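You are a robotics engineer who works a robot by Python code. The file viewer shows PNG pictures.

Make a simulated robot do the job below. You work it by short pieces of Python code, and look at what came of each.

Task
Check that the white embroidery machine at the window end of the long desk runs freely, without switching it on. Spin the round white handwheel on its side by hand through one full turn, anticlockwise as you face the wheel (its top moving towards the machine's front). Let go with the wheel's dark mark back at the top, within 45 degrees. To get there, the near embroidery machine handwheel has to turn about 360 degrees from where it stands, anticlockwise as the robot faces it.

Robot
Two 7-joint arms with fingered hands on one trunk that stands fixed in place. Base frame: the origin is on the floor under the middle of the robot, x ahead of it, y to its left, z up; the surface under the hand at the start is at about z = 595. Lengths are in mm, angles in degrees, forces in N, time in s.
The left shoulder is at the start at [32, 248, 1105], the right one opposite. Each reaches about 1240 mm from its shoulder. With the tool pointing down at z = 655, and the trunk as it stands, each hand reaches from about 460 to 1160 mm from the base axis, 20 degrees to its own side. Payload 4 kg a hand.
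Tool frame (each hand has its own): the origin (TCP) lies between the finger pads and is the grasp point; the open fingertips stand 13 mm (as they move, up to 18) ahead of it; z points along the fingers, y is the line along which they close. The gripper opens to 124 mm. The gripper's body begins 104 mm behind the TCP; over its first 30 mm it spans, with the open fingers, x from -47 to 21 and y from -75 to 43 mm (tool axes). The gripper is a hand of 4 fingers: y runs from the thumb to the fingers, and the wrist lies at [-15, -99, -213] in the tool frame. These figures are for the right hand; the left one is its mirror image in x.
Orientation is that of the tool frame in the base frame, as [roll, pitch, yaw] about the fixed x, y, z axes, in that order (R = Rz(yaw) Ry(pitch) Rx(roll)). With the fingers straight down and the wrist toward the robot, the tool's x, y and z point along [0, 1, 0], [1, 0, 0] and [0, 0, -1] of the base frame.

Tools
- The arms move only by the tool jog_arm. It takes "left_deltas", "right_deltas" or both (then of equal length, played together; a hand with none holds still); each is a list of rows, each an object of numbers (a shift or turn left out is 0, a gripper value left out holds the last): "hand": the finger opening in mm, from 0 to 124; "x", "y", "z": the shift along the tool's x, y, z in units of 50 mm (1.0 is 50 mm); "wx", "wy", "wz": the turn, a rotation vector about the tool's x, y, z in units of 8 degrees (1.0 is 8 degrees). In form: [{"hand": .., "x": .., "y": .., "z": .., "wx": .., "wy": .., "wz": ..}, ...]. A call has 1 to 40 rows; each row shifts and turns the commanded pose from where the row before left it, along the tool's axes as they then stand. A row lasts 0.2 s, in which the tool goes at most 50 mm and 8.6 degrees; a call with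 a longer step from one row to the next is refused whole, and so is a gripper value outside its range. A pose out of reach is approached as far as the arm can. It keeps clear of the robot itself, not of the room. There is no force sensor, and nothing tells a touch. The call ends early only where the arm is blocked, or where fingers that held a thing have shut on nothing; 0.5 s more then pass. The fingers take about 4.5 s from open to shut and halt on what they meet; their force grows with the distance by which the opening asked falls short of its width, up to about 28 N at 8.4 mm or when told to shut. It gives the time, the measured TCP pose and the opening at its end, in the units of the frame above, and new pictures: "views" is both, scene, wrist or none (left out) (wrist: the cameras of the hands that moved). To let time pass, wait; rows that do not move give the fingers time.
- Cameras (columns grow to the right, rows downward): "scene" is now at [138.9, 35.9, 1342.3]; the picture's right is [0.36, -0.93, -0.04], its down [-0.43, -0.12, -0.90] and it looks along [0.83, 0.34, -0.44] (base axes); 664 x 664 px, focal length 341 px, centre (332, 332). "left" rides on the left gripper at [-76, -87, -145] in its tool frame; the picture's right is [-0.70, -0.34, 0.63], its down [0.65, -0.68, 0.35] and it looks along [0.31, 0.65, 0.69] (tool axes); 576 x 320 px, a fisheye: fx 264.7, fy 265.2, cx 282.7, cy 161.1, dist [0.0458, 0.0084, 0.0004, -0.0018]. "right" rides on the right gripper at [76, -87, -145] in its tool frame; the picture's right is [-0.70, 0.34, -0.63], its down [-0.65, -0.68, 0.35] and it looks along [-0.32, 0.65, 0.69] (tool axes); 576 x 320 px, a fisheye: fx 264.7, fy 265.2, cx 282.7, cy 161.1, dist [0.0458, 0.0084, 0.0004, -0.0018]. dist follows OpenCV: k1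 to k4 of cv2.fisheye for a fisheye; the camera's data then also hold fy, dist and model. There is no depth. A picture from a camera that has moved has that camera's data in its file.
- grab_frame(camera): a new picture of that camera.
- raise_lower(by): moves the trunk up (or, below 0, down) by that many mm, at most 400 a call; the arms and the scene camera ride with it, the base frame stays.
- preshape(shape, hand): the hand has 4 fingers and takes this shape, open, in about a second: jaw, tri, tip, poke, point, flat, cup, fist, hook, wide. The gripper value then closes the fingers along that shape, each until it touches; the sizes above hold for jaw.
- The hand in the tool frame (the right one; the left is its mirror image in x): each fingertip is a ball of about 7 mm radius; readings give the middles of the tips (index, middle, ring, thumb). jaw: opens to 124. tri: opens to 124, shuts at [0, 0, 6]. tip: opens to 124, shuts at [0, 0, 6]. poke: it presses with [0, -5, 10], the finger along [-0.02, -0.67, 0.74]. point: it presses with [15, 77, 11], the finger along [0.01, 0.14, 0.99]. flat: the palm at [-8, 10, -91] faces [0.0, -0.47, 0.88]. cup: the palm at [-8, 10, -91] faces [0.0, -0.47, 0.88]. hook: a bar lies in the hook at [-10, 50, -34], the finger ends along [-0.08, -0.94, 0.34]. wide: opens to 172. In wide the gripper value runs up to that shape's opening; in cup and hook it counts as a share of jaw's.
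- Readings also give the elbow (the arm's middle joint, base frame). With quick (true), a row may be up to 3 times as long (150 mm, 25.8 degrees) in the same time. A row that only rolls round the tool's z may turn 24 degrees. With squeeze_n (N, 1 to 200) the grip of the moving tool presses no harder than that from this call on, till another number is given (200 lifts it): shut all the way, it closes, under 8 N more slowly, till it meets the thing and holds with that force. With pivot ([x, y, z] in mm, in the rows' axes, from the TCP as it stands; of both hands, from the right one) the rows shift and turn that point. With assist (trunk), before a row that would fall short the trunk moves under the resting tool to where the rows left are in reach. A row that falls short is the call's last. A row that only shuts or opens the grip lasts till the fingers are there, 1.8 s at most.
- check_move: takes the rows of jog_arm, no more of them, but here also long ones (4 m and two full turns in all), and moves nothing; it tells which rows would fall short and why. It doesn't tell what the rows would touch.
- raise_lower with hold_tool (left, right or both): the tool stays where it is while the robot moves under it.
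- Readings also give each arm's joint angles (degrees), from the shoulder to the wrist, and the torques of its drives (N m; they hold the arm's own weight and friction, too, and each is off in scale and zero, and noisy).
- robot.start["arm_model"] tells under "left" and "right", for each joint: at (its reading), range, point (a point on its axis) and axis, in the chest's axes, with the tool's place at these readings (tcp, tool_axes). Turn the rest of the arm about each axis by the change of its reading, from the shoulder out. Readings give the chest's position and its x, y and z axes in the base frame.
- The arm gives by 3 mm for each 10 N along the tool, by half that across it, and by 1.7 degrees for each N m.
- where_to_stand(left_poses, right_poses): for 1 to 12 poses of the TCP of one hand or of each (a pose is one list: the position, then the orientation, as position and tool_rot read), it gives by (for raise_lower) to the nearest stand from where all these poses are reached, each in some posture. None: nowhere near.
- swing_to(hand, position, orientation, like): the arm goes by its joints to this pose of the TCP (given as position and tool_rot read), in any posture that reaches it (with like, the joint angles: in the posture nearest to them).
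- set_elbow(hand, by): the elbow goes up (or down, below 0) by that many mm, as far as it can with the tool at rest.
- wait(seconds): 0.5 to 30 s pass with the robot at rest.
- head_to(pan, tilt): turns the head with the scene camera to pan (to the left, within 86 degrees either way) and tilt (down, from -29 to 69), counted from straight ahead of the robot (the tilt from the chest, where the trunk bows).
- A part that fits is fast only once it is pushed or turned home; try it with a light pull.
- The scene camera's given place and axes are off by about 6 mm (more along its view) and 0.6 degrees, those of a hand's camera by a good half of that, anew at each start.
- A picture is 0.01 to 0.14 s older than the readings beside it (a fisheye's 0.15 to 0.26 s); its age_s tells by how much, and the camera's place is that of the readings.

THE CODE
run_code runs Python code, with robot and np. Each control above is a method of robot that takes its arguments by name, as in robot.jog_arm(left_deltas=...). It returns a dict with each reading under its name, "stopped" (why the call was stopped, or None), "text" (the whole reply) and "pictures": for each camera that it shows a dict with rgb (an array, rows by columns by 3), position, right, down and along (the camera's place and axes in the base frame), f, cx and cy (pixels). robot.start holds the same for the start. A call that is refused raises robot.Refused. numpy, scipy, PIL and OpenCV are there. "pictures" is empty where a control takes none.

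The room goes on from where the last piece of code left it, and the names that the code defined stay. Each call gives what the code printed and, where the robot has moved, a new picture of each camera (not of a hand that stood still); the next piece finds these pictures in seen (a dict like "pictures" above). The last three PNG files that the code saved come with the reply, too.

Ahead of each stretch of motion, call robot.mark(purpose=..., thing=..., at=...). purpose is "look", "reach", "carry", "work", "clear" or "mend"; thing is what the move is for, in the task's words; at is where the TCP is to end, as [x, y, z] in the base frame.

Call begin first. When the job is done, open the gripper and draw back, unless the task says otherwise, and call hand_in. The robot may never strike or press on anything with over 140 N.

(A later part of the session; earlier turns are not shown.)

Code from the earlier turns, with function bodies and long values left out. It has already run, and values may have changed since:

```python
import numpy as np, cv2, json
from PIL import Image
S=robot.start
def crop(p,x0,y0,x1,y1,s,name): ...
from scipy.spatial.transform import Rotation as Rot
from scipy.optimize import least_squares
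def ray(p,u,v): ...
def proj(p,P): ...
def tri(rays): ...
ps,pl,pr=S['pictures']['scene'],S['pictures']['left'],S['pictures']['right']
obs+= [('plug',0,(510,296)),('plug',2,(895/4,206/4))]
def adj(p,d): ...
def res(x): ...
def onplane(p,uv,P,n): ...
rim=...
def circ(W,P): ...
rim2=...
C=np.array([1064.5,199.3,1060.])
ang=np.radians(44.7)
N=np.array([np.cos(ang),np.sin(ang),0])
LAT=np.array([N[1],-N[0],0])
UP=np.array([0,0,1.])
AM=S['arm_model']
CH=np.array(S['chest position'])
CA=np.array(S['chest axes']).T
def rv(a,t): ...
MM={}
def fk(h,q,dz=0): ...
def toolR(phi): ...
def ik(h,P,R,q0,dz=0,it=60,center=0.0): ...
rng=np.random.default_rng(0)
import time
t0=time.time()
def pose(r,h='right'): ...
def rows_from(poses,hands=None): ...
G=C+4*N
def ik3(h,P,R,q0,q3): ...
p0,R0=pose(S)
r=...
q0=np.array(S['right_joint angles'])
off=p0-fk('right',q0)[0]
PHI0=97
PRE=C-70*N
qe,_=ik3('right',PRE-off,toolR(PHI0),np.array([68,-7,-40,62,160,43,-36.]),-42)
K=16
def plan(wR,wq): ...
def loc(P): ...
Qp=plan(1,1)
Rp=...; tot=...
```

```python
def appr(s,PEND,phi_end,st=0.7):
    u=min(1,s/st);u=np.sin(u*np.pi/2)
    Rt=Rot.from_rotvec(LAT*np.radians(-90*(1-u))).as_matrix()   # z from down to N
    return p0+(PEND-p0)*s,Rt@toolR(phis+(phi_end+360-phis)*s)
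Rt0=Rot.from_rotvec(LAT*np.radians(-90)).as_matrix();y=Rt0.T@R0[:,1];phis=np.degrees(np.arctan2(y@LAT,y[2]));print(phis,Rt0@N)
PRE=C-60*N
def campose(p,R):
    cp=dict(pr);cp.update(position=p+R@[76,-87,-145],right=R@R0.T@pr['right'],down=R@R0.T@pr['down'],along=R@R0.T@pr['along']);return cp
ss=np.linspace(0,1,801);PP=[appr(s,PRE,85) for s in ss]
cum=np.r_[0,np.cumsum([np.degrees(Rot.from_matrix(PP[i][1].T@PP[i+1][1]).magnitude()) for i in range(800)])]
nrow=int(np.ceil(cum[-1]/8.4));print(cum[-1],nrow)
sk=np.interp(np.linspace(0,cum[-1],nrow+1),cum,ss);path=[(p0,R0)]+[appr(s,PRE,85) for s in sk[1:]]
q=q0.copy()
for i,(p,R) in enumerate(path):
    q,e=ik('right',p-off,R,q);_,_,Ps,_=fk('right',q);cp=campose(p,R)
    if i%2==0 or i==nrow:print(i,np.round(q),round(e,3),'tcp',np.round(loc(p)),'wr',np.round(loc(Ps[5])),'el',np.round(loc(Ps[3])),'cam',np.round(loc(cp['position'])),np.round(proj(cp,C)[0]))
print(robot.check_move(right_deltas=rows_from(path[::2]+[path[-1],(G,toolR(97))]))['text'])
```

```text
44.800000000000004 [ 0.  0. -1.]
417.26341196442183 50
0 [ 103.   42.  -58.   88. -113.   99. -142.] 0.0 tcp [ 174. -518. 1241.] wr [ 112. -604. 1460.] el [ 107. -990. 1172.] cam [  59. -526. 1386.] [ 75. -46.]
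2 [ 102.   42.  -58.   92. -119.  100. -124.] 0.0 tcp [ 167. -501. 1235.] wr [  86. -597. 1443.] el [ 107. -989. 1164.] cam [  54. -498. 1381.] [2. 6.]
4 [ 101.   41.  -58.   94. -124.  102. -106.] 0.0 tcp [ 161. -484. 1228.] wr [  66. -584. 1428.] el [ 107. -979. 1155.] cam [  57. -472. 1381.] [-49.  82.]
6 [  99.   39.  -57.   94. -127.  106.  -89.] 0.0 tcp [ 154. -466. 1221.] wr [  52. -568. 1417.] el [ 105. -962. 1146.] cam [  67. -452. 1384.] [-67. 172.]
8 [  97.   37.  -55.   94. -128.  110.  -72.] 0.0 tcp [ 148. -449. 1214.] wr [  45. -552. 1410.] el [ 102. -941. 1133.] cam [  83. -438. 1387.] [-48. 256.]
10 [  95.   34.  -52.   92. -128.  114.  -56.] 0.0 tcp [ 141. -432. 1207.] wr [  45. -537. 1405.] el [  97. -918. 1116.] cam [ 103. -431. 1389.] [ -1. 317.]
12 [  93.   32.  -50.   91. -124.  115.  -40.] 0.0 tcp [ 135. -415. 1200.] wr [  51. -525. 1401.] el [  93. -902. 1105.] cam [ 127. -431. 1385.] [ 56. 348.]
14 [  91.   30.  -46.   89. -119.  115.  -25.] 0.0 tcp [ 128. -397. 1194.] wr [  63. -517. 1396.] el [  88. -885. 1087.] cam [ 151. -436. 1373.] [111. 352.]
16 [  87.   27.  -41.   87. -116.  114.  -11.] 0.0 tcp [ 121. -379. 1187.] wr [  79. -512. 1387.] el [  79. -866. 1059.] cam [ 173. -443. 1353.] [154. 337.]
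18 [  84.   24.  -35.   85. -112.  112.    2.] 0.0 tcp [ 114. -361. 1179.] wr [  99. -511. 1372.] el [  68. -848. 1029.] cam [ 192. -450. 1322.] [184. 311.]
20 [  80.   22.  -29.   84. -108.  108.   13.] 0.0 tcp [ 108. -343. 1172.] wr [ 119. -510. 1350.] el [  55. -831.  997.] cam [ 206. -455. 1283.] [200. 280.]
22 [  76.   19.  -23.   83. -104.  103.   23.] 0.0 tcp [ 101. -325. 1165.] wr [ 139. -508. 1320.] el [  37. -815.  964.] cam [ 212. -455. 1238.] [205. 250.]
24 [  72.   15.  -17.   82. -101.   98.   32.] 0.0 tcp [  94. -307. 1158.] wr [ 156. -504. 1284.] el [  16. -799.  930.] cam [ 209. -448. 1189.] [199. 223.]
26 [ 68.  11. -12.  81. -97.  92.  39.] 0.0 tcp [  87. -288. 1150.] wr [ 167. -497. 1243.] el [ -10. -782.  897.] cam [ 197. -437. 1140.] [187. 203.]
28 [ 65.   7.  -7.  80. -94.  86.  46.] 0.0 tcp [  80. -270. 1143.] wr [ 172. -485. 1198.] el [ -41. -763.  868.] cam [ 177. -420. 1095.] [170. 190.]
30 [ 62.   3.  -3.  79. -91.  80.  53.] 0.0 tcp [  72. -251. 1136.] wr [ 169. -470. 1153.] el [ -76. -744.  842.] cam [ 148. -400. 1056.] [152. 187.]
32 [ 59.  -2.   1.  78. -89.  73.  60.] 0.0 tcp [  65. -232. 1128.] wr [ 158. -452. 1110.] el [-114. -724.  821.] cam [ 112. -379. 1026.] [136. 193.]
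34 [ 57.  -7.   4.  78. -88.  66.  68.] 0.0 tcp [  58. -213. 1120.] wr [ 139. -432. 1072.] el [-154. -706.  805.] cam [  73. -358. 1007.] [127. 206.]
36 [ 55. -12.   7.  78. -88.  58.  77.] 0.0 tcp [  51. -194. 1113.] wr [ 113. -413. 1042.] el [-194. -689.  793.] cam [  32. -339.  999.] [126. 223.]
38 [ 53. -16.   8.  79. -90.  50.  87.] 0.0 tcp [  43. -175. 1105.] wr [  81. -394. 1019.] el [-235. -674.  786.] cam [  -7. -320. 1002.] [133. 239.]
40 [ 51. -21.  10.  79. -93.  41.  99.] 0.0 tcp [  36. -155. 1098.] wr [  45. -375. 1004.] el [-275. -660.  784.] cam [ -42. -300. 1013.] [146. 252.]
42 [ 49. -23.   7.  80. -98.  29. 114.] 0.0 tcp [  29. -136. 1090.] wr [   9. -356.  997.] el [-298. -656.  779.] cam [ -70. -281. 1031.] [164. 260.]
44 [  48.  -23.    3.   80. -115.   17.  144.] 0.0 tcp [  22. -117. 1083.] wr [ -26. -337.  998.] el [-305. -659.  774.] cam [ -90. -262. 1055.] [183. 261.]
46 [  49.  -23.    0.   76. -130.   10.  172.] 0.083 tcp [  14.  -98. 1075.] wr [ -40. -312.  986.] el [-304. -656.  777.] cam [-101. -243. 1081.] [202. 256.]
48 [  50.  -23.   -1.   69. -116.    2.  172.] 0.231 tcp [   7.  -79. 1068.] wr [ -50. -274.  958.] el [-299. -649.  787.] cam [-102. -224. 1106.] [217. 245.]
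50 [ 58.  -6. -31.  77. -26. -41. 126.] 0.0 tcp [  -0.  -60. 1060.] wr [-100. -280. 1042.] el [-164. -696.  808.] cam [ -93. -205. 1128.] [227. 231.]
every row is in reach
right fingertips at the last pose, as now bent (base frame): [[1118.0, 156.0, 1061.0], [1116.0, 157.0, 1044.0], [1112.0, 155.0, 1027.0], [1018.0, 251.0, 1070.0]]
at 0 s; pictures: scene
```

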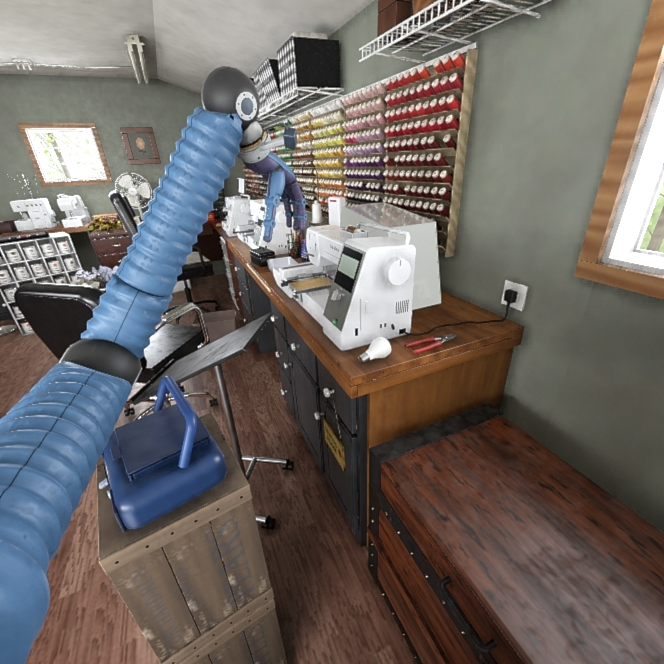

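```python
def chk(rows):
    try: return robot.check_move(right_deltas=rows)['text'].split('\n')[0]
    except robot.Refused as e: return 'REF '+str(e)
base=rows_from(path[::5]+[(G,toolR(97))]);print(len(base))
print('cw',chk(base+[{'wz':10/8}]*20))
print('ccw',chk(base+[{'wz':-10/8}]*28))
pB=[(p0,R0)]+[(fk('right',q)[0]+off,fk('right',q)[1]) for q in Qp[2:-1:2]]+[(G,toolR(97))]
baseB=rows_from(pB);print(len(baseB))
print('B',chk(baseB))
print('cw',chk(baseB+[{'wz':10/8}]*20))
print('ccw',chk(baseB+[{'wz':-10/8}]*31))
```

```text
11
cw right hand would fall short: row 25, 26, 27, 28, 29, 30, 31 (row 25: the arm would meet the robot's body; short by 0.0 mm and 12.0 degrees; another posture of the arm reaches the last pose; with assist the robot looks for a place from which the rows are in reach)
ccw right hand would fall short: row 18, 19, 20, 21, 22, 23, 24, 25, 26, 27, 28, 29, 30, 31, 32, 33, 34, 35, 36, 37, 39 (row 18: joint 7 at its end (1 is at the shoulder); short by 1.0 mm and 5.0 degrees; another posture of the arm reaches the last pose; with assist the robot looks for a place from which the rows are in reach)
8
B every row is in reach
cw right hand would fall short: row 11, 12, 13, 14, 15, 16, 17, 18, 19, 20, 21, 22, 23, 24, 25, 26, 27, 28 (row 11: the arm would meet the robot's body; short by 0.0 mm and 8.0 degrees; another posture of the arm reaches the last pose; with assist the robot looks for a place from which the rows are in reach)
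ccw every row is in reach
at 0 s; pictures: scene
```

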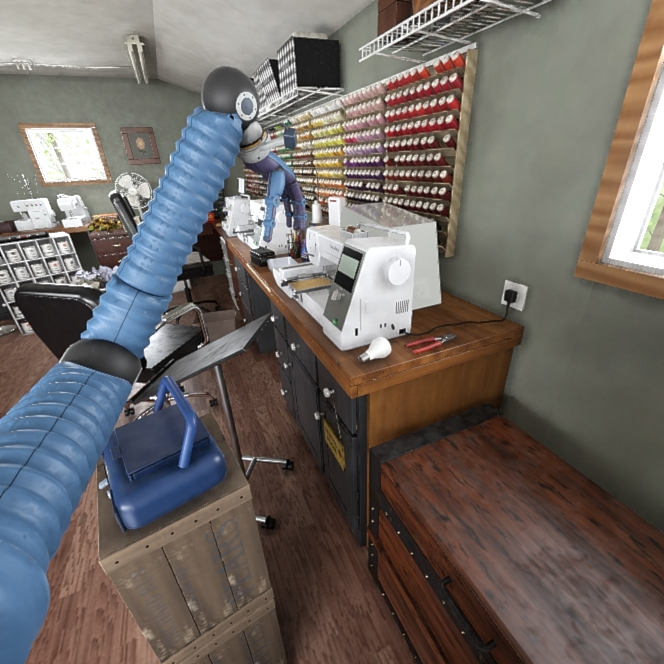

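```python
PRE=C-60*N
qe,_=ik3('right',PRE-off,toolR(88),np.array([68,-7,-40,62,160,43,-36.]),-40);print(qe)
def plan2(wR,wq,wl,x0):
    def f(x):
        Q=np.vstack([q0,x.reshape(-1,7),qe]);r=[];Fs=[fk('right',q) for q in Q]
        for i in range(1,K+1):
            r.append(wq*(Q[i]-Q[i-1])*np.array([2,2,2,2,1,1,1]))
            r.append(wR*np.degrees(Rot.from_matrix(Fs[i-1][1].T@Fs[i][1]).as_rotvec()))
            r.append((Fs[i][0]+off-(p0+(PRE-p0)*i/K))*wl)
            r.append((Fs[i][0]-Fs[i-1][0]-(PRE-p0)/K)*1.0)
            r.append([3*max(0,loc(Fs[i][2][5])[0]-225)])
        return np.concatenate(r)
    rg=MM['right'][5]
    o=least_squares(f,x0,bounds=(np.tile(rg[:,0]+8,K-1),np.tile(rg[:,1]-8,K-1)),max_nfev=40)
    return np.vstack([q0,o.x.reshape(-1,7),qe])
Q2=plan2(1,1,0.1,Qp[1:-1].ravel())
from scipy.interpolate import CubicSpline
sp=CubicSpline(np.linspace(0,1,K+1),Q2)
def fp(q):
    p,R,_,_=fk('right',q);return p+off,Rot.from_matrix(R).as_matrix()
PP=[fp(sp(s)) for s in ss]
cum=np.r_[0,np.cumsum([np.degrees(Rot.from_matrix(PP[i][1].T@PP[i+1][1]).magnitude()) for i in range(800)])]
nrow=int(np.ceil(cum[-1]/8.2));print(cum[-1],nrow)
sk=np.interp(np.linspace(0,cum[-1],nrow+1),cum,ss);path=[(p0,R0)]+[fp(sp(s)) for s in sk[1:]]
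q=q0.copy()
full=path+[(PRE+(G-PRE)*t,toolR(88+12*t)) for t in(.25,.5,.75,1)]+[(G,toolR(100-5*i)) for i in range(1,75)]
for i,(p,R) in enumerate(full):
    q,e=ik('right',p-off,R,q);_,_,Ps,_=fk('right',q);cp=campose(p,R)
    if i%3==0 or i==nrow:print(i,np.round(q),round(e,3),'tcp',np.round(loc(p)),'wr',np.round(loc(Ps[5])),'el',np.round(loc(Ps[3])),'cam',np.round(loc(cp['position'])),np.round(proj(cp,C)[0]))
baseB=rows_from(path[:-1:3]+[path[-1],(G,toolR(100))]);print(len(baseB))
print('B',chk(baseB))
print('cw',chk(baseB+[{'wz':5/8}]*10))
print('ccw',chk(baseB+[{'wz':-20/8}]*16))
```

```text
[ 62.059  -0.427 -40.     76.819 157.97   46.185 -43.022]
396.61751516595984 49
0 [ 103.   42.  -58.   88. -113.   99. -142.] 0.0 tcp [ 174. -518. 1241.] wr [ 112. -604. 1460.] el [ 107. -990. 1172.] cam [  59. -526. 1386.] [ 75. -46.]
3 [  97.   41.  -51.   85. -104.   95. -126.] 0.0 tcp [ 154. -485. 1228.] wr [ 154. -608. 1437.] el [ 109. -980. 1134.] cam [  94. -512. 1401.] [82. 37.]
6 [  91.   39.  -45.   83.  -95.   91. -111.] 0.0 tcp [ 135. -452. 1215.] wr [ 192. -605. 1394.] el [ 108. -969. 1091.] cam [ 139. -499. 1394.] [114.  88.]
9 [ 84.  38. -40.  81. -86.  85. -96.] 0.0 tcp [ 116. -420. 1203.] wr [ 218. -593. 1337.] el [ 103. -957. 1043.] cam [ 183. -484. 1363.] [152. 109.]
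12 [ 77.  35. -36.  81. -78.  79. -81.] 0.0 tcp [  99. -387. 1192.] wr [ 226. -575. 1270.] el [  91. -944.  992.] cam [ 217. -465. 1311.] [185. 108.]
15 [ 71.  31. -32.  80. -70.  73. -68.] 0.0 tcp [  85. -359. 1181.] wr [ 226. -550. 1201.] el [  72. -924.  941.] cam [ 240. -440. 1242.] [204.  85.]
18 [ 66.  26. -29.  78. -60.  69. -58.] 0.0 tcp [  77. -334. 1171.] wr [ 222. -518. 1133.] el [  45. -896.  894.] cam [ 248. -406. 1165.] [204.  52.]
21 [ 61.  21. -26.  76. -50.  66. -49.] 0.0 tcp [  70. -309. 1161.] wr [ 202. -482. 1070.] el [  10. -866.  851.] cam [ 230. -366. 1088.] [183.  20.]
24 [ 57.  14. -23.  75. -40.  61. -39.] 0.0 tcp [  63. -283. 1151.] wr [ 166. -445. 1015.] el [ -32. -834.  812.] cam [ 187. -327. 1021.] [143.   2.]
27 [ 54.   8. -20.  75. -31.  55. -30.] 0.0 tcp [  56. -257. 1141.] wr [ 117. -410.  974.] el [ -82. -803.  780.] cam [ 125. -289.  972.] [89. 10.]
30 [ 50.   1. -17.  76. -22.  47. -21.] 0.0 tcp [  49. -230. 1131.] wr [  63. -378.  948.] el [-137. -771.  756.] cam [  53. -258.  948.] [37. 56.]
33 [ 48.  -6. -14.  77. -13.  39. -14.] 0.0 tcp [  42. -204. 1120.] wr [   8. -350.  939.] el [-196. -739.  742.] cam [ -18. -234.  948.] [ 13. 134.]
36 [ 46. -14. -10.  78.  -5.  29.  -7.] 0.0 tcp [  35. -176. 1109.] wr [ -42. -328.  945.] el [-257. -707.  740.] cam [ -79. -219.  969.] [ 35. 214.]
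39 [ 45. -23.  -4.  79.   3.  18.  -2.] 0.0 tcp [  28. -149. 1098.] wr [ -81. -312.  963.] el [-322. -673.  754.] cam [-121. -212. 1007.] [ 87. 263.]
42 [ 46. -23.  -8.  80.  70.  14. -49.] 0.0 tcp [  20. -121. 1087.] wr [-106. -300.  988.] el [-320. -666.  761.] cam [-139. -210. 1052.] [145. 277.]
45 [ 48. -23.  -9.  79. 122.  22. -78.] 0.0 tcp [  12.  -94. 1075.] wr [-114. -291. 1016.] el [-313. -657.  774.] cam [-132. -210. 1095.] [191. 265.]
48 [ 51. -22.  -9.  78. 148.  32. -81.] 0.0 tcp [   3.  -68. 1064.] wr [-107. -283. 1041.] el [-297. -648.  790.] cam [-103. -207. 1126.] [221. 240.]
49 [ 52. -23.  -9.  77. 155.  35. -80.] 0.0 tcp [  -0.  -60. 1060.] wr [-102. -279. 1047.] el [-294. -643.  797.] cam [ -90. -205. 1133.] [227. 231.]
51 [ 56. -23.  -9.  71. 153.  37. -72.] 0.0 tcp [  -0.  -28. 1060.] wr [-103. -247. 1057.] el [-284. -627.  823.] cam [ -81. -173. 1142.] [247. 226.]
54 [ 60. -22. -11.  64. 151.  36. -64.] 0.0 tcp [   0.    4. 1060.] wr [-103. -215. 1059.] el [-265. -617.  849.] cam [ -80. -141. 1143.] [272. 218.]
57 [ 59. -20. -15.  63. 142.  27. -65.] 0.0 tcp [   0.    4. 1060.] wr [ -98. -215. 1033.] el [-250. -629.  838.] cam [ -99. -141. 1120.] [272. 218.]
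60 [ 59. -18. -15.  61. 129.  17. -63.] 0.0 tcp [   0.    4. 1060.] wr [ -87. -215. 1010.] el [-243. -635.  833.] cam [-111. -141. 1092.] [272. 218.]
63 [ 58. -23.  -6.  59.  88.   2. -43.] 0.0 tcp [   0.    4. 1060.] wr [ -69. -216.  990.] el [-273. -623.  835.] cam [-115. -141. 1062.] [272. 218.]
66 [ 64.  -7. -35.  56.  71.  16.  -8.] 0.0 tcp [   0.    4. 1060.] wr [ -48. -215.  975.] el [-147. -671.  856.] cam [-112. -141. 1032.] [272. 218.]
69 [ 70.  -1. -50.  53.  62.  24.   3.] 0.0 tcp [   0.    4. 1060.] wr [ -23. -216.  967.] el [ -96. -686.  896.] cam [-101. -141. 1004.] [272. 218.]
72 [ 75.   2. -60.  50.  53.  31.   9.] 0.0 tcp [   0.    4. 1060.] wr [   3. -216.  965.] el [ -69. -690.  933.] cam [ -83. -141.  980.] [272. 218.]
75 [ 79.   4. -68.  46.  45.  36.  11.] 0.0 tcp [   0.    4. 1060.] wr [  29. -216.  970.] el [ -55. -690.  967.] cam [ -60. -141.  961.] [272. 218.]
78 [ 83.   4. -75.  42.  38.  41.  11.] 0.0 tcp [   0.    4. 1060.] wr [  52. -215.  982.] el [ -48. -686.  997.] cam [ -32. -141.  949.] [272. 218.]
81 [ 87.   4. -81.  39.  31.  45.   9.] 0.0 tcp [   0.    4. 1060.] wr [  72. -215.  999.] el [ -45. -682. 1025.] cam [  -2. -141.  945.] [272. 218.]
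84 [ 90.   4. -87.  37.  25.  48.   5.] 0.0 tcp [   0.    4. 1060.] wr [  87. -215. 1021.] el [ -45. -678. 1051.] cam [  28. -141.  948.] [272. 218.]
87 [ 93.   4. -91.  36.  18.  50.   1.] 0.0 tcp [   0.    4. 1060.] wr [  95. -215. 1045.] el [ -44. -675. 1075.] cam [  56. -141.  959.] [272. 218.]
90 [ 96.   4. -96.  36.  12.  50.  -3.] 0.0 tcp [   0.    4. 1060.] wr [  97. -215. 1071.] el [ -43. -675. 1100.] cam [  80. -141.  977.] [272. 218.]
93 [  99.    4. -101.   37.    6.   48.   -8.] 0.0 tcp [   0.    4. 1060.] wr [  92. -215. 1097.] el [ -42. -677. 1125.] cam [  99. -141. 1000.] [272. 218.]
96 [ 102.    4. -106.   40.   -0.   45.  -13.] 0.0 tcp [   0.    4. 1060.] wr [  80. -215. 1121.] el [ -41. -680. 1152.] cam [ 111. -141. 1028.] [272. 218.]
99 [ 106.    4. -111.   43.   -6.   41.  -16.] 0.0 tcp [   0.    4. 1060.] wr [  63. -215. 1140.] el [ -43. -683. 1180.] cam [ 115. -141. 1058.] [272. 218.]
102 [ 110.    4. -117.   47.  -12.   35.  -19.] 0.0 tcp [   0.    4. 1060.] wr [  42. -215. 1155.] el [ -48. -685. 1210.] cam [ 112. -141. 1088.] [272. 218.]
105 [ 114.    2. -124.   50.  -19.   29.  -20.] 0.0 tcp [   0.    4. 1060.] wr [  17. -215. 1163.] el [ -61. -684. 1242.] cam [ 101. -141. 1116.] [272. 218.]
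108 [ 118.   -0. -132.   54.  -25.   22.  -19.] 0.0 tcp [   0.    4. 1060.] wr [  -9. -215. 1165.] el [ -83. -678. 1277.] cam [  83. -141. 1140.] [272. 218.]
111 [ 123.   -5. -143.   57.  -30.   14.  -16.] 0.0 tcp [   0.    4. 1060.] wr [ -35. -215. 1160.] el [-122. -664. 1311.] cam [  60. -141. 1159.] [272. 218.]
114 [ 125.   -7. -147.   60.  -71.   11.   17.] 0.0 tcp [   0.    4. 1060.] wr [ -59. -216. 1149.] el [-142. -656. 1323.] cam [  32. -141. 1171.] [272. 218.]
117 [ 125.   -8. -147.   62. -113.   17.   47.] 0.0 tcp [   0.    4. 1060.] wr [ -78. -216. 1132.] el [-149. -652. 1323.] cam [   2. -141. 1175.] [272. 218.]
120 [ 124.   -9. -147.   63. -134.   25.   55.] 0.0 tcp [   0.    4. 1060.] wr [ -93. -216. 1110.] el [-151. -647. 1316.] cam [ -28. -141. 1172.] [272. 218.]
123 [ 123.   -9. -147.   64. -147.   34.   55.] 0.0 tcp [   0.    4. 1060.] wr [-101. -216. 1085.] el [-152. -641. 1305.] cam [ -56. -141. 1161.] [272. 218.]
126 [ 121.  -10. -147.   64. -157.   43.   51.] 0.0 tcp [   0.    4. 1060.] wr [-103. -216. 1059.] el [-148. -636. 1290.] cam [ -80. -141. 1143.] [272. 218.]
18
B every row is in reach
cw right hand would fall short: row 23, 24, 25, 26, 27, 28 (row 23: the arm would meet the robot's body; short by 0.0 mm and 7.0 degrees; another posture of the arm reaches the last pose; with assist the robot looks for a place from which the rows are in reach)
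ccw every row is in reach
at 0 s; pictures: scene
```

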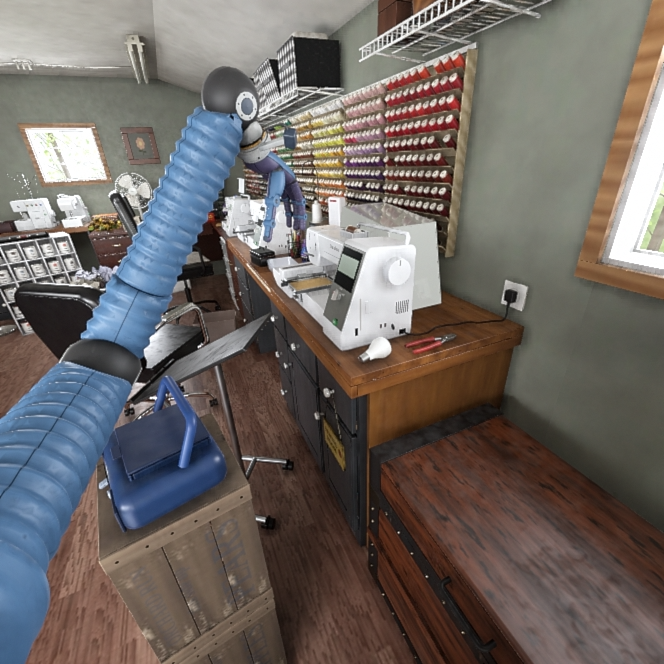

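```python
robot.mark(purpose='reach',thing='handwheel of the near embroidery machine',at=[float(v) for v in G])
r=robot.preshape(shape='tri',hand='right');print(r['right_fingertips'],r['right_gripper_width'])
r1=robot.jog_arm(right_deltas=rows_from(path[:19]),views='both');print(r1['text'])
print(path[18][0],Rot.from_matrix(path[18][1]).as_euler('xyz',degrees=True))
w1=r1['pictures']['right'];u=proj(w1,C)[0];print(u)
crop(w1,130,0,290,120,6,'a.png')
```

```text
[[8.4, 68.8, 4.8], [-8.3, 69.0, 5.2], [-24.1, -9.5, -63.8], [0.0, -68.8, 1.3]] 124.1
time_s: 5.8
left_position: [770.0, 387.3, 1219.4]
left_tool_rot: [-180.0, 0.1, 90.2]
left_gripper_width: 123.6
left_shape: jaw
left_fingertips: [[-6.7, 69.8, 4.8], [8.8, 69.4, 5.3], [25.9, 70.0, 0.1], [0.1, -69.2, 0.6]]
left_joint angles: [84.3, 41.0, -28.0, 95.1, 54.2, -113.2, 26.6]
left_joint torques: [41.43, 2.3, 9.23, 0.79, -0.57, 0.5, -0.04]
left_elbow: [431.8, 579.1, 1056.0]
right_position: [880.0, -92.0, 1173.0]
right_tool_rot: [-54.9, -4.5, -2.4]
right_gripper_width: 124.0
right_shape: tri
right_fingertips: [[8.4, 68.8, 4.8], [-8.3, 69.0, 5.2], [-24.0, -10.0, -67.6], [0.0, -68.8, 1.3]]
right_joint angles: [66.3, 26.6, -29.0, 78.2, -59.2, 69.3, -58.4]
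right_joint torques: [61.39, 8.04, 2.64, 11.82, 1.41, -0.42, 0.05]
right_elbow: [459.1, -465.6, 895.8]
right joints allow a turn about the tool's z of: [300.0, -110.0]
trunk travel left (down, up): [-266.0, 211.0]
chest position: [-1.0, 1.5, 1107.6]
chest axes: [[0.9934, 0.0, -0.1151], [-0.0001, 1.0, -0.0008], [0.1151, 0.0008, 0.9934]]
head pan, tilt: [21.1, 20.1]
[ 881.536  -90.263 1171.298] [-54.745  -4.44   -2.64 ]
[203.628  51.636]
at 6 s; pictures: scene, right, a.png
```

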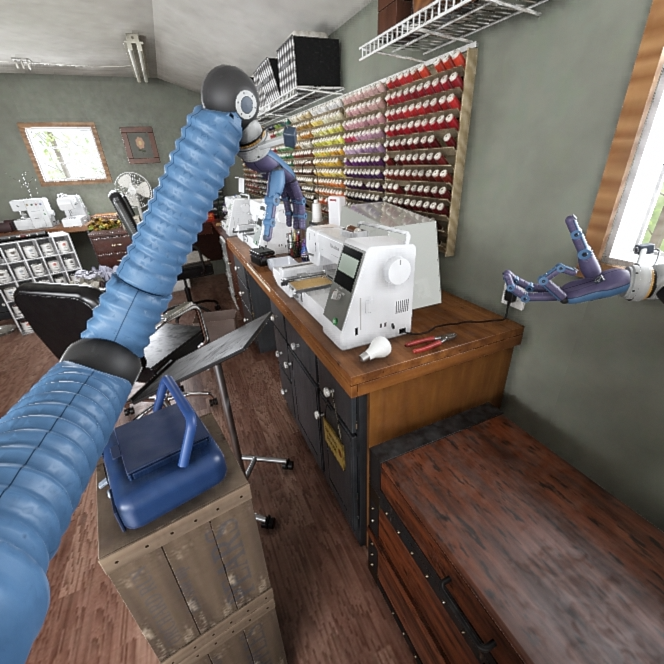

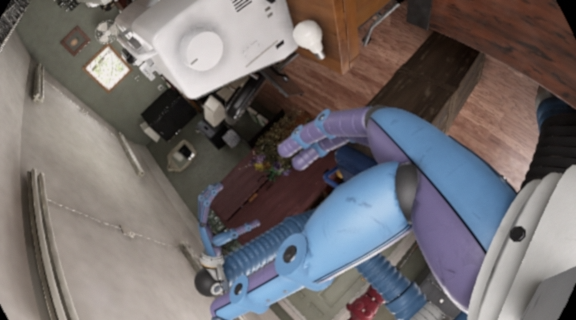

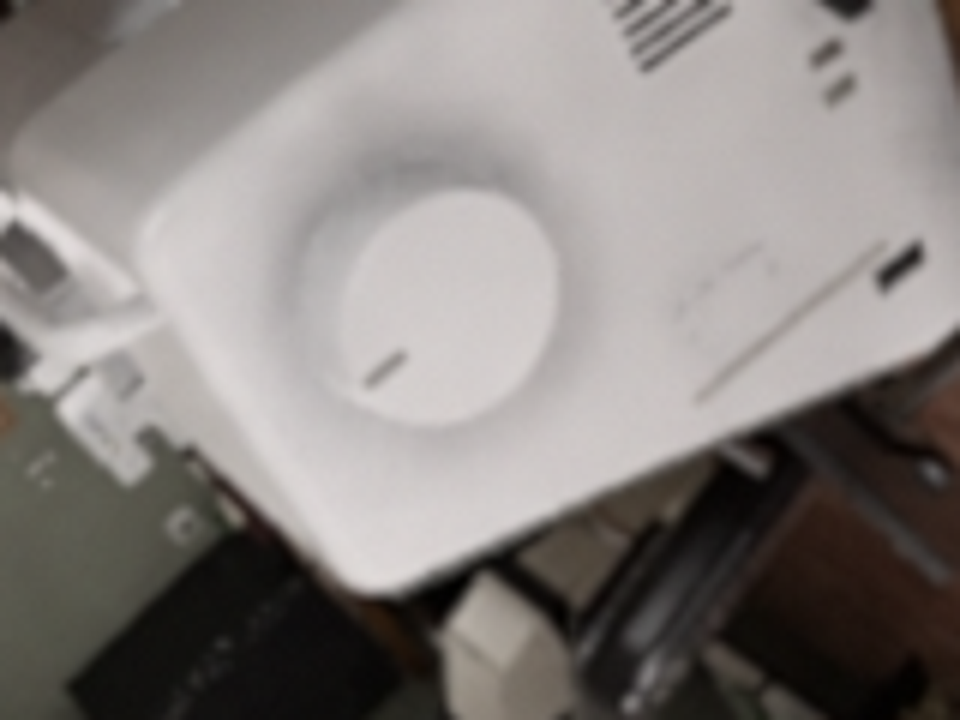

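```python
g1=robot.grab_frame(camera='right');w1=g1['pictures']['right'];print(g1['text']);print(w1['position'],r1['pictures']['right']['position'])
crop(w1,170,0,290,80,10,'a.png')
q1=np.array(r1['right_joint angles']);p1,R1=pose(r1);print(p1-fk('right',q1)[0],off)
for t in np.linspace(0,1,11):
    q=q1+(qe-q1)*t;p,R,Ps,_=fk('right',q);print(np.round(q),np.round(loc(p+off)),np.round(loc(Ps[5])))
def simturn(q,phi0,tot=365,show=True):
    mn=99;mx=0;me=0
    for a in np.arange(0,tot+1,2.5):
        qn,e=ik('right',G-off,toolR(phi0-a),q)
        if a>0:mx=max(mx,np.abs(qn-q).max()/2.5)
        q=qn;mn=min(mn,abs(q[5]));me=max(me,e)
        if show and a%30==0:print(a,np.round(q),round(e,3))
    return round(mn,1),round(mx,1),round(me,3),np.round(q)
for phi0 in(90,95,100,105):
    for q3 in(-12,-20,-30,-40,-50):
        q,_=ik3('right',G-off,toolR(phi0),np.array([68,-7,-40,62,160,43,-36.]),q3)
        print(phi0,np.round(q),simturn(q,phi0,show=False))
```

```text
taken
[ 950.4 -264.3 1165.4] [ 950.4 -264.3 1165.4]
[ 6.949  2.54  -8.014] [ 6.586  2.194 -5.207]
[ 66.  27. -29.  78. -59.  69. -58.] [  77. -337. 1176.] [ 223. -520. 1138.]
[ 66.  24. -30.  78. -37.  67. -57.] [  45. -348. 1232.] [ 197. -490. 1124.]
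[ 65.  21. -31.  78. -16.  65. -55.] [  43. -361. 1279.] [ 170. -460. 1110.]
[ 65.  18. -32.  78.   6.  62. -54.] [  66. -367. 1308.] [ 141. -432. 1098.]
[ 65.  16. -33.  78.  28.  60. -52.] [ 103. -358. 1314.] [ 110. -406. 1088.]
[ 64.  13. -34.  78.  49.  58. -51.] [ 140. -331. 1296.] [  78. -380. 1078.]
[ 64.  10. -36.  77.  71.  55. -49.] [ 163. -286. 1259.] [  44. -357. 1069.]
[ 63.   8. -37.  77.  93.  53. -48.] [ 164. -229. 1207.] [   9. -335. 1062.]
[ 63.   5. -38.  77. 115.  51. -46.] [ 136. -167. 1151.] [ -27. -315. 1055.]
[ 62.   2. -39.  77. 136.  48. -45.] [  80. -108. 1099.] [ -64. -296. 1050.]
[ 62.  -0. -40.  77. 158.  46. -43.] [  -0.  -60. 1060.] [-102. -279. 1047.]
90 [ 59. -22. -12.  64. 148.  33. -65.] (np.float64(2.5), np.float64(8.4), np.float64(0.002), array([ 119.,  -10., -147.,   63., -164.,   48.,   47.]))
90 [ 61. -17. -20.  64. 150.  36. -57.] (np.float64(10.5), np.float64(4.0), np.float64(0.002), array([ 119.,  -10., -147.,   63., -164.,   48.,   47.]))
90 [ 64. -11. -30.  64. 152.  39. -47.] (np.float64(11.1), np.float64(4.0), np.float64(0.002), array([ 119.,  -10., -147.,   63., -164.,   48.,   47.]))
90 [ 67.  -6. -40.  64. 155.  42. -38.] (np.float64(10.9), np.float64(3.9), np.float64(0.002), array([ 119.,  -10., -147.,   63., -164.,   48.,   47.]))
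90 [ 71.  -2. -50.  64. 159.  44. -29.] (np.float64(10.9), np.float64(3.9), np.float64(0.002), array([ 119.,  -10., -147.,   63., -164.,   48.,   47.]))
95 [ 60. -22. -12.  64. 151.  36. -64.] (np.float64(2.6), np.float64(7.5), np.float64(0.0), array([ 120.,  -10., -147.,   64., -161.,   46.,   49.]))
95 [ 61. -17. -20.  64. 153.  39. -56.] (np.float64(11.1), np.float64(4.0), np.float64(0.0), array([ 120.,  -10., -147.,   64., -161.,   46.,   49.]))
95 [ 64. -11. -30.  64. 156.  42. -46.] (np.float64(11.1), np.float64(4.0), np.float64(0.0), array([ 120.,  -10., -147.,   64., -161.,   46.,   49.]))
95 [ 68.  -6. -40.  64. 160.  44. -37.] (np.float64(11.1), np.float64(4.0), np.float64(0.0), array([ 120.,  -10., -147.,   64., -161.,   46.,   49.]))
95 [ 72.  -2. -50.  64. 163.  46. -29.] (np.float64(10.9), np.float64(3.9), np.float64(0.0), array([ 120.,  -10., -147.,   64., -161.,   46.,   49.]))
100 [ 60. -22. -12.  64. 153.  40. -62.] (np.float64(2.7), np.float64(6.8), np.float64(0.0), array([ 121.,  -10., -147.,   64., -157.,   43.,   51.]))
100 [ 62. -17. -20.  64. 156.  42. -54.] (np.float64(11.1), np.float64(4.0), np.float64(0.0), array([ 121.,  -10., -147.,   64., -157.,   43.,   51.]))
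100 [ 65. -11. -30.  64. 160.  44. -45.] (np.float64(10.9), np.float64(3.9), np.float64(0.0), array([ 121.,  -10., -147.,   64., -157.,   43.,   51.]))
100 [ 68.  -6. -40.  64. 164.  47. -36.] (np.float64(11.1), np.float64(4.0), np.float64(0.0), array([ 121.,  -10., -147.,   64., -157.,   43.,   51.]))
100 [ 72.  -2. -50.  64. 168.  48. -27.] (np.float64(10.9), np.float64(3.9), np.float64(0.0), array([ 121.,  -10., -147.,   64., -157.,   43.,   51.]))
105 [ 61. -22. -12.  64. 156.  43. -60.] (np.float64(5.1), np.float64(5.4), np.float64(0.0), array([ 122.,  -10., -147.,   64., -154.,   40.,   53.]))
105 [ 62. -17. -20.  64. 159.  45. -52.] (np.float64(11.1), np.float64(4.0), np.float64(0.0), array([ 122.,  -10., -147.,   64., -154.,   40.,   53.]))
105 [ 65. -11. -30.  64. 163.  47. -43.] (np.float64(10.9), np.float64(3.9), np.float64(0.0), array([ 122.,  -10., -147.,   64., -154.,   40.,   53.]))
105 [ 69.  -6. -40.  64. 167.  49. -35.] (np.float64(10.9), np.float64(3.9), np.float64(0.0), array([ 122.,  -10., -147.,   64., -154.,   40.,   53.]))
105 [ 73.  -2. -50.  64. 172.  50. -26.] (np.float64(10.9), np.float64(5.5), np.float64(0.0), array([ 122.,  -10., -147.,   64., -154.,   40.,   53.]))
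at 6 s; pictures: a.png
```

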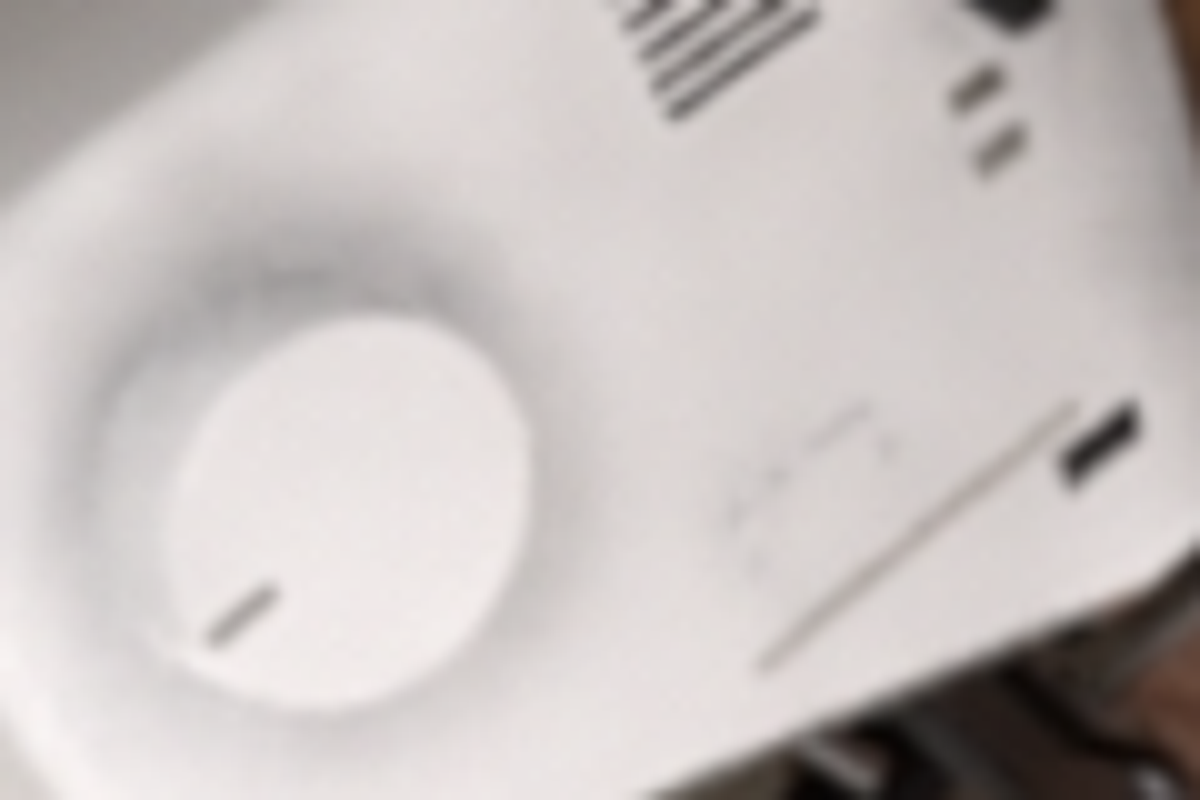

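```python
# bundle adjustment with mount errors shared per camera
def adjl(p,d):
    A=np.c_[p['right'],p['down'],p['along']];return adj(p,np.r_[A@d[:3],A@d[3:]])
views=[(ps,0),(pl,1),(pr,2),(w1,2)]
obs2=list(obs)+[(k,3,(170+a/10,b/10)) for k,(a,b) in {'mark':(243,617),'rect':(1100,443),'p1':(1000,152),'p2':(977,89),'st':(762,668),'sb':(1076,403)}.items()]
rims={0:[(375+a/18,248+b/18) for a,b in rim[3:]],1:[(330+a/14,b/14) for a,b in rim2],
      3:[(170+a/10,b/10) for a,b in[(380,314),(450,332),(505,385),(531,460),(520,560),(475,640),(400,695),(320,711),(240,696),(168,540),(190,450),(240,375),(310,326)]]}
def BA(views,obs2,rims,verbose=True):
    names=sorted({o[0] for o in obs2})
    P0=np.array([tri([ray(views[c][0],*uv) for k,c,uv in obs2 if k==n])[0] for n in names]);nv=len(views)
    side=[k for k in names if k in('rect','p1','p2','sock','st','sb','vent') or k.startswith('s_')]
    def unpack(x):
        m=x[:18].reshape(3,6);v=x[18:18+6*nv].reshape(nv,6);w=x[18+6*nv:24+6*nv];P=x[24+6*nv:].reshape(-1,3)
        return m,v,w,P,[adjl(p,m[c]+v[i]) for i,(p,c) in enumerate(views)]
    def res(x):
        m,v,w,P,cs=unpack(x);n=np.array([np.cos(np.radians(w[3])),np.sin(np.radians(w[3])),0])
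        r=[(proj(cs[c],P[names.index(k)])[0]-uv)/(0.25 if k=='mark' else 0.5) for k,c,uv in obs2]
        for c,L in rims.items():
            r.append([(np.linalg.norm(onplane(cs[c],uv,w[:3],n)-w[:3])-w[4])/1.2 for uv in L])
        r.append([((P[names.index('mark')]-w[:3])@n)/0.4])
        r.append([((P[names.index(k)]-w[:3])@n-w[5])/0.8 for k in side])
        sig=np.r_[[4,4,6],[.4]*3,[2.2]*3,[.25]*3,[2.2]*3,[.25]*3]
        return np.r_[np.concatenate(r),m.ravel()/sig,(v/np.r_[[.6]*3,[.1]*3]).ravel()]
    o=least_squares(res,np.r_[np.zeros(18+6*nv),C,44.7,38,28,P0.ravel()],loss='soft_l1')
    m,v,w,P,cs=unpack(o.x);sd=np.sqrt(np.diag(np.linalg.inv(o.jac.T@o.jac)))[18+6*nv:24+6*nv]
    print(m,o.cost,'\nwheel',w,'sd',sd,'mark',P[names.index('mark')])
    return m,w,dict(zip(names,P)),cs
mnt,wh,PB,cs=BA(views,obs2,rims)
C=wh[:3].copy();ang=np.radians(wh[3]);N=np.array([np.cos(ang),np.sin(ang),0]);LAT=np.array([N[1],-N[0],0]);G=C+4*N
PRE2=C-55*N
rest=path[18:];nr=len(rest)-1
dR=Rot.from_matrix(toolR(88)@rest[-1][1].T).as_rotvec()
def shaped(x):
    out=[]
    for i,(p,R) in enumerate(rest):
        s=i/nr;b=np.array([np.sin(np.pi*s),np.sin(2*np.pi*s),np.sin(3*np.pi*s)])
        w=np.radians(b@x.reshape(3,2));out.append((p+(PRE2-rest[-1][0])*s,Rot.from_rotvec(w[0]*LAT+w[1]*UP+dR*s).as_matrix()@R))
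    return out
def simp(P):
    q=q1.copy();Q=[]
    for p,R in P:
        q,e=ik('right',p-off,R,q);Q.append(q)
    return np.array(Q)
def cost(x):
    P=shaped(x);Q=simp(P)
    st=[np.degrees(Rot.from_matrix(P[i][1].T@P[i+1][1]).magnitude()) for i in range(nr)]
    return np.r_[3*max(0,Q[-1,2]+24),np.diff(Q,axis=0).ravel()*.5,st,x*0.3,np.maximum(0,-19-Q[:,1])*2]
o=least_squares(cost,np.zeros(6)+0.5,diff_step=0.05,max_nfev=30);print(o.x)
P2=shaped(o.x);Q=simp(P2)
for i in range(0,nr+1,2):
    _,_,Ps,_=fk('right',Q[i]);print(np.round(Q[i]),np.round(loc(Ps[5])),np.round(loc(Ps[3])),np.round(loc(campose(*P2[i])['position'])))
print(np.round(Q[-1]),np.round([np.degrees(Rot.from_matrix(P2[i][1].T@P2[i+1][1]).magnitude()) for i in range(nr)],1))
```

```text
[[-0.607  1.784 -5.44  -0.287 -0.078  0.211]
 [ 1.187 -0.368  3.349  0.11  -0.154  0.059]
 [-0.738 -0.014 -4.033  0.105 -0.119  0.203]] 13.954252977564844 
wheel [1065.678  200.8   1057.357   44.264   37.647   25.822] sd [2.116 2.753 1.79  0.456 0.321 1.101] mark [1065.601  200.458 1083.879]
[12.211  4.437 -6.536  1.793  4.676 -2.426]
[ 66.  26. -29.  78. -59.  69. -58.] [ 226. -518. 1133.] [  53. -899.  895.] [ 251. -406. 1165.]
[ 63.  22. -26.  76. -52.  67. -55.] [ 215. -490. 1083.] [  25. -872.  861.] [ 242. -376. 1110.]
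[ 60.  17. -24.  74. -44.  66. -51.] [ 197. -458. 1038.] [  -6. -844.  833.] [ 221. -343. 1060.]
[ 58.  12. -22.  71. -37.  66. -45.] [ 174. -427. 1001.] [ -37. -817.  813.] [ 191. -309. 1017.]
[ 56.   8. -20.  70. -30.  64. -38.] [ 146. -400.  972.] [ -66. -795.  797.] [ 151. -280.  983.]
[ 54.   4. -19.  70. -23.  61. -30.] [ 114. -377.  951.] [ -95. -777.  784.] [ 106. -257.  959.]
[ 53.   0. -18.  70. -17.  57. -22.] [  80. -357.  936.] [-125. -761.  772.] [  57. -240.  945.]
[ 51.  -4. -17.  70. -10.  52. -15.] [  44. -338.  925.] [-158. -743.  762.] [  10. -226.  941.]
[ 50.  -9. -14.  70.  -4.  48. -10.] [   8. -317.  919.] [-197. -722.  757.] [ -35. -212.  947.]
[ 49. -14. -11.  69.   2.  45.  -6.] [ -28. -295.  917.] [-238. -699.  758.] [ -74. -198.  961.]
[ 48. -19.  -8.  68.   9.  43.  -2.] [ -61. -274.  918.] [-276. -677.  766.] [-106. -188.  980.]
[ 48. -23.  -6.  68.  16.  39.   2.] [ -88. -259.  925.] [-305. -661.  774.] [-128. -185. 1001.]
[ 48. -23.  -9.  69.  34.  34.  -1.] [-107. -253.  937.] [-307. -660.  775.] [-139. -189. 1024.]
[ 48. -23. -10.  71.  57.  26. -11.] [-118. -258.  957.] [-308. -660.  775.] [-140. -198. 1050.]
[ 49. -23. -10.  74.  98.  21. -40.] [-118. -267.  986.] [-306. -658.  777.] [-128. -206. 1080.]
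[ 51. -20. -13.  76. 140.  30. -66.] [-109. -274. 1024.] [-273. -660.  787.] [-105. -205. 1114.]
[ 53. -18. -15.  75. 153.  37. -71.] [8.1 8.1 8.1 8.2 8.2 8.3 8.4 8.4 8.5 8.5 8.4 8.4 8.3 8.2 8.1 8.  8.  7.9 7.9 7.8 7.8 7.7 7.7 7.7 7.7 7.9 8.1 8.4 8.6 8.8 8.9]
at 6 s; pictures: none, as the robot has not moved
```

```python
from scipy.spatial.transform import Slerp
def resample(P,step=8.1):
    c=np.r_[0,np.cumsum([np.degrees(Rot.from_matrix(P[i][1].T@P[i+1][1]).magnitude()) for i in range(len(P)-1)])]
    n=int(np.ceil(c[-1]/step));t=np.linspace(0,c[-1],n+1);sl=Slerp(c,Rot.from_matrix([x[1] for x in P]))(t).as_matrix()
    pp=CubicSpline(c,np.array([x[0] for x in P]))(t);return list(zip(pp,sl))
P3=resample([(p1,R1)]+P2[1:]);print(len(P3))
test=rows_from(P3[:-1:2]+[P3[-1],(G,toolR(100))])+[{'wz':-20.3/8}]*18
t=chk(test);print(t)
if t.startswith('every'):
    robot.mark(purpose='reach',thing='handwheel of the near embroidery machine',at=[float(v) for v in G])
    hs=[None]*(len(P3)-1);hs[-12]=106
    r2=robot.jog_arm(right_deltas=rows_from(P3,hs));print(r2['text'])
    w2=robot.grab_frame(camera='right')['pictures']['right'];print(proj(w2,C),PRE2)
    crop(w2,60,100,340,320,4,'a.png')
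```

```text
33
every row is in reach
time_s: 12.6
left_position: [769.9, 388.4, 1217.6]
left_tool_rot: [-180.0, 0.2, 90.2]
left_gripper_width: 123.6
left_shape: jaw
left_fingertips: [[-6.7, 69.8, 4.8], [8.8, 69.4, 5.3], [25.9, 70.0, 0.1], [0.1, -69.2, 0.6]]
left_joint angles: [84.4, 40.9, -28.1, 95.2, 54.0, -113.3, 26.7]
left_joint torques: [39.61, 3.08, 10.28, 0.92, -0.34, 0.6, 0.29]
left_elbow: [435.7, 575.5, 1052.8]
right_position: [1024.8, 163.4, 1059.4]
right_tool_rot: [82.7, -87.9, 141.5]
right_gripper_width: 108.7
right_shape: tri
right_fingertips: [[8.6, 60.2, 5.0], [-9.2, 60.0, 4.6], [-24.4, -11.0, -66.7], [0.2, -61.5, 4.3]]
right_joint angles: [63.3, -0.2, -41.8, 75.4, 156.6, 46.2, -39.8]
right_joint torques: [65.2, -9.12, 1.41, 16.43, -0.84, -0.63, 0.3]
right_elbow: [486.3, -220.8, 844.6]
right joints allow a turn about the tool's z of: [20.0, -270.0]
trunk travel left (down, up): [-266.0, 211.0]
chest position: [-0.3, 3.2, 1107.4]
chest axes: [[0.9934, -0.0004, -0.1147], [0.0, 1.0, -0.0032], [0.1147, 0.0032, 0.9934]]
head pan, tilt: [21.1, 20.1]
[[230.288 233.183]] [1026.29   162.412 1057.357]
at 13 s; pictures: scene, right, a.png
```

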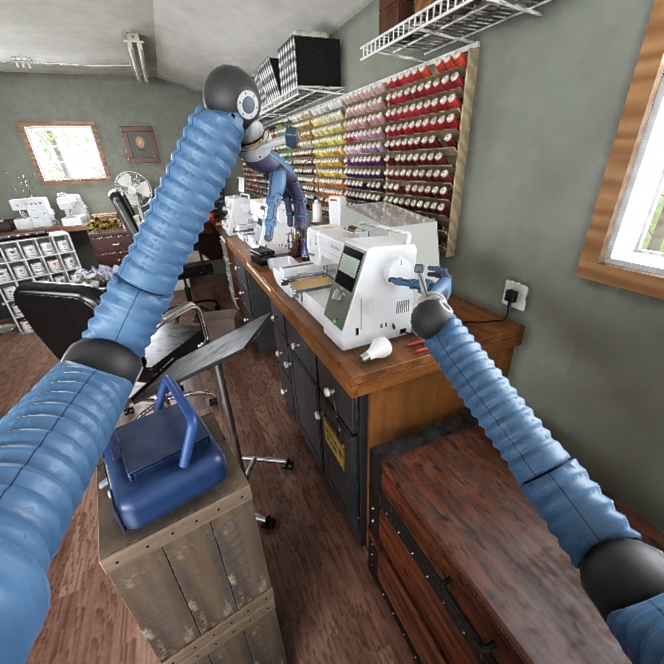

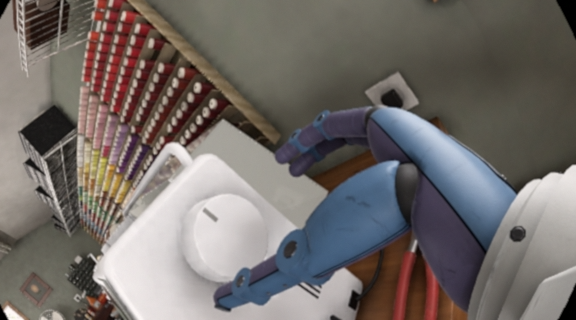

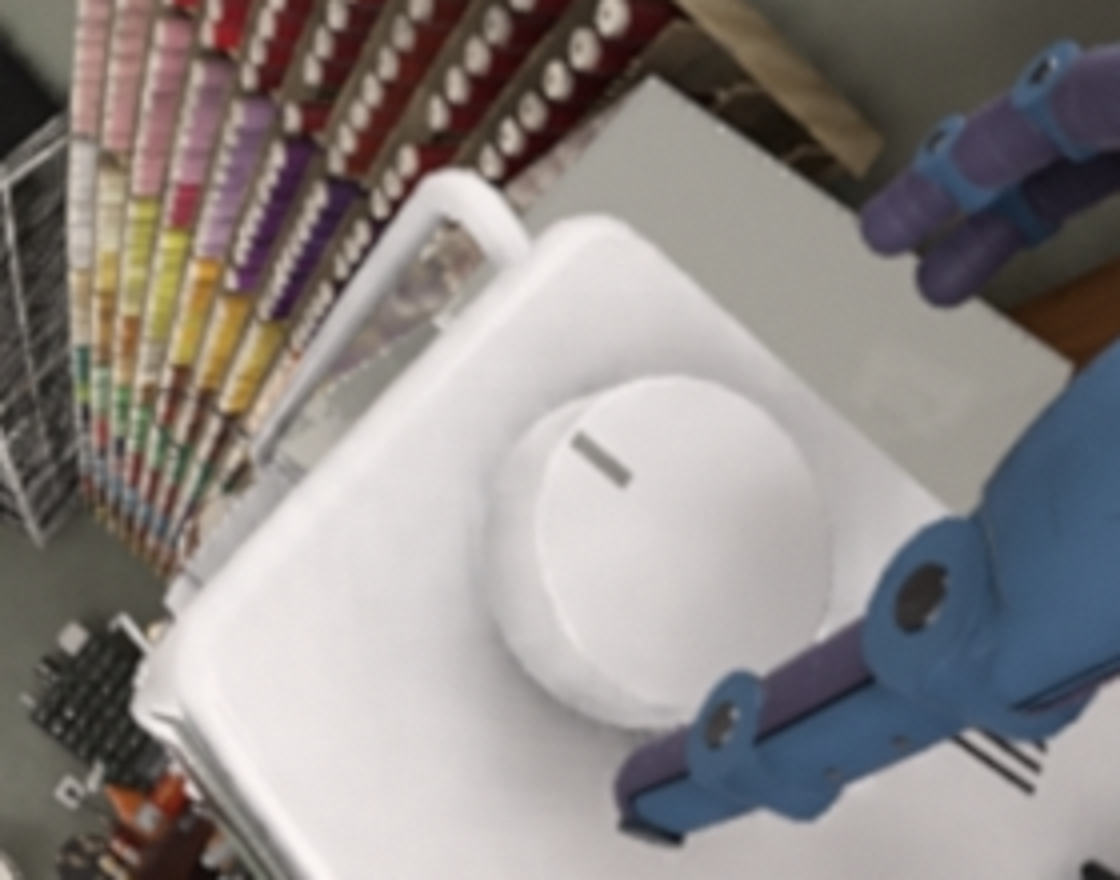

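```python
crop(w2,170,180,290,300,8,'b.png')
views=[(ps,0),(pl,1),(pr,2),(w1,2),(w2,2)]
obs3=obs2+[('mark',4,(60+602/4,100+460/4))]
rims[4]=[(60+a/4,100+b/4) for a,b in[(670,375),(730,386),(780,420),(815,475),(831,540),(826,600),(640,700),(590,668),(555,615),(537,540),(548,470),(580,415),(620,386)]]
mnt,wh,PB,cs=BA(views,obs3,rims)
p2,R2=pose(r2)
tips=np.array(r2['right_fingertips'])@R2.T+p2
print('tips px x4',(proj(cs[4],tips)-[60,100])*4,(proj(w2,tips)-[60,100])*4)
def overlay(p,box,s,name,w,extra=None):
    n=np.array([np.cos(np.radians(w[3])),np.sin(np.radians(w[3])),0]);l=np.array([n[1],-n[0],0]);t=np.radians(np.arange(0,360,10))
    im=np.array(Image.fromarray(np.asarray(p['rgb']).astype(np.uint8)).crop(box).resize(((box[2]-box[0])*s,(box[3]-box[1])*s),Image.BICUBIC))
    for d,col in((0,(255,0,0)),(w[5],(0,160,0))):
        for u in (proj(p,w[:3]+d*n+w[4]*(np.outer(np.cos(t),UP)+np.outer(np.sin(t),l)))-box[:2])*s:cv2.circle(im,(int(u[0]),int(u[1])),2,col,-1)
    if extra is not None:
        for P,u in zip(extra,(proj(p,extra)-box[:2])*s):cv2.circle(im,(int(u[0]),int(u[1])),int(7*p['f']/np.linalg.norm(P-p['position'])*s),(255,255,0),1)
    Image.fromarray(im).save(name)
overlay(cs[4],(160,130,330,320),5,'a.png',wh,tips)
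overlay(cs[1],(330,0,390,70),12,'c.png',wh)
```

```text
[[-0.423  1.981 -5.529 -0.297 -0.124  0.222]
 [ 0.894 -0.356  3.906  0.059 -0.199  0.037]
 [-1.41  -1.182 -4.913  0.07  -0.04   0.18 ]] 16.460228572513234 
wheel [1066.995  201.727 1056.268   44.299   37.555   25.888] sd [1.41  1.501 1.096 0.423 0.311 1.044] mark [1066.968  201.218 1083.215]
tips px x4 [[ 896.608  235.597]
 [ 955.023  289.111]
 [1226.75   559.07 ]
 [ 672.427  814.389]] [[ 888.665  228.09 ]
 [ 948.423  283.162]
 [1226.135  561.256]
 [ 653.137  821.413]]
at 13 s; pictures: b.png, a.png, c.png
```

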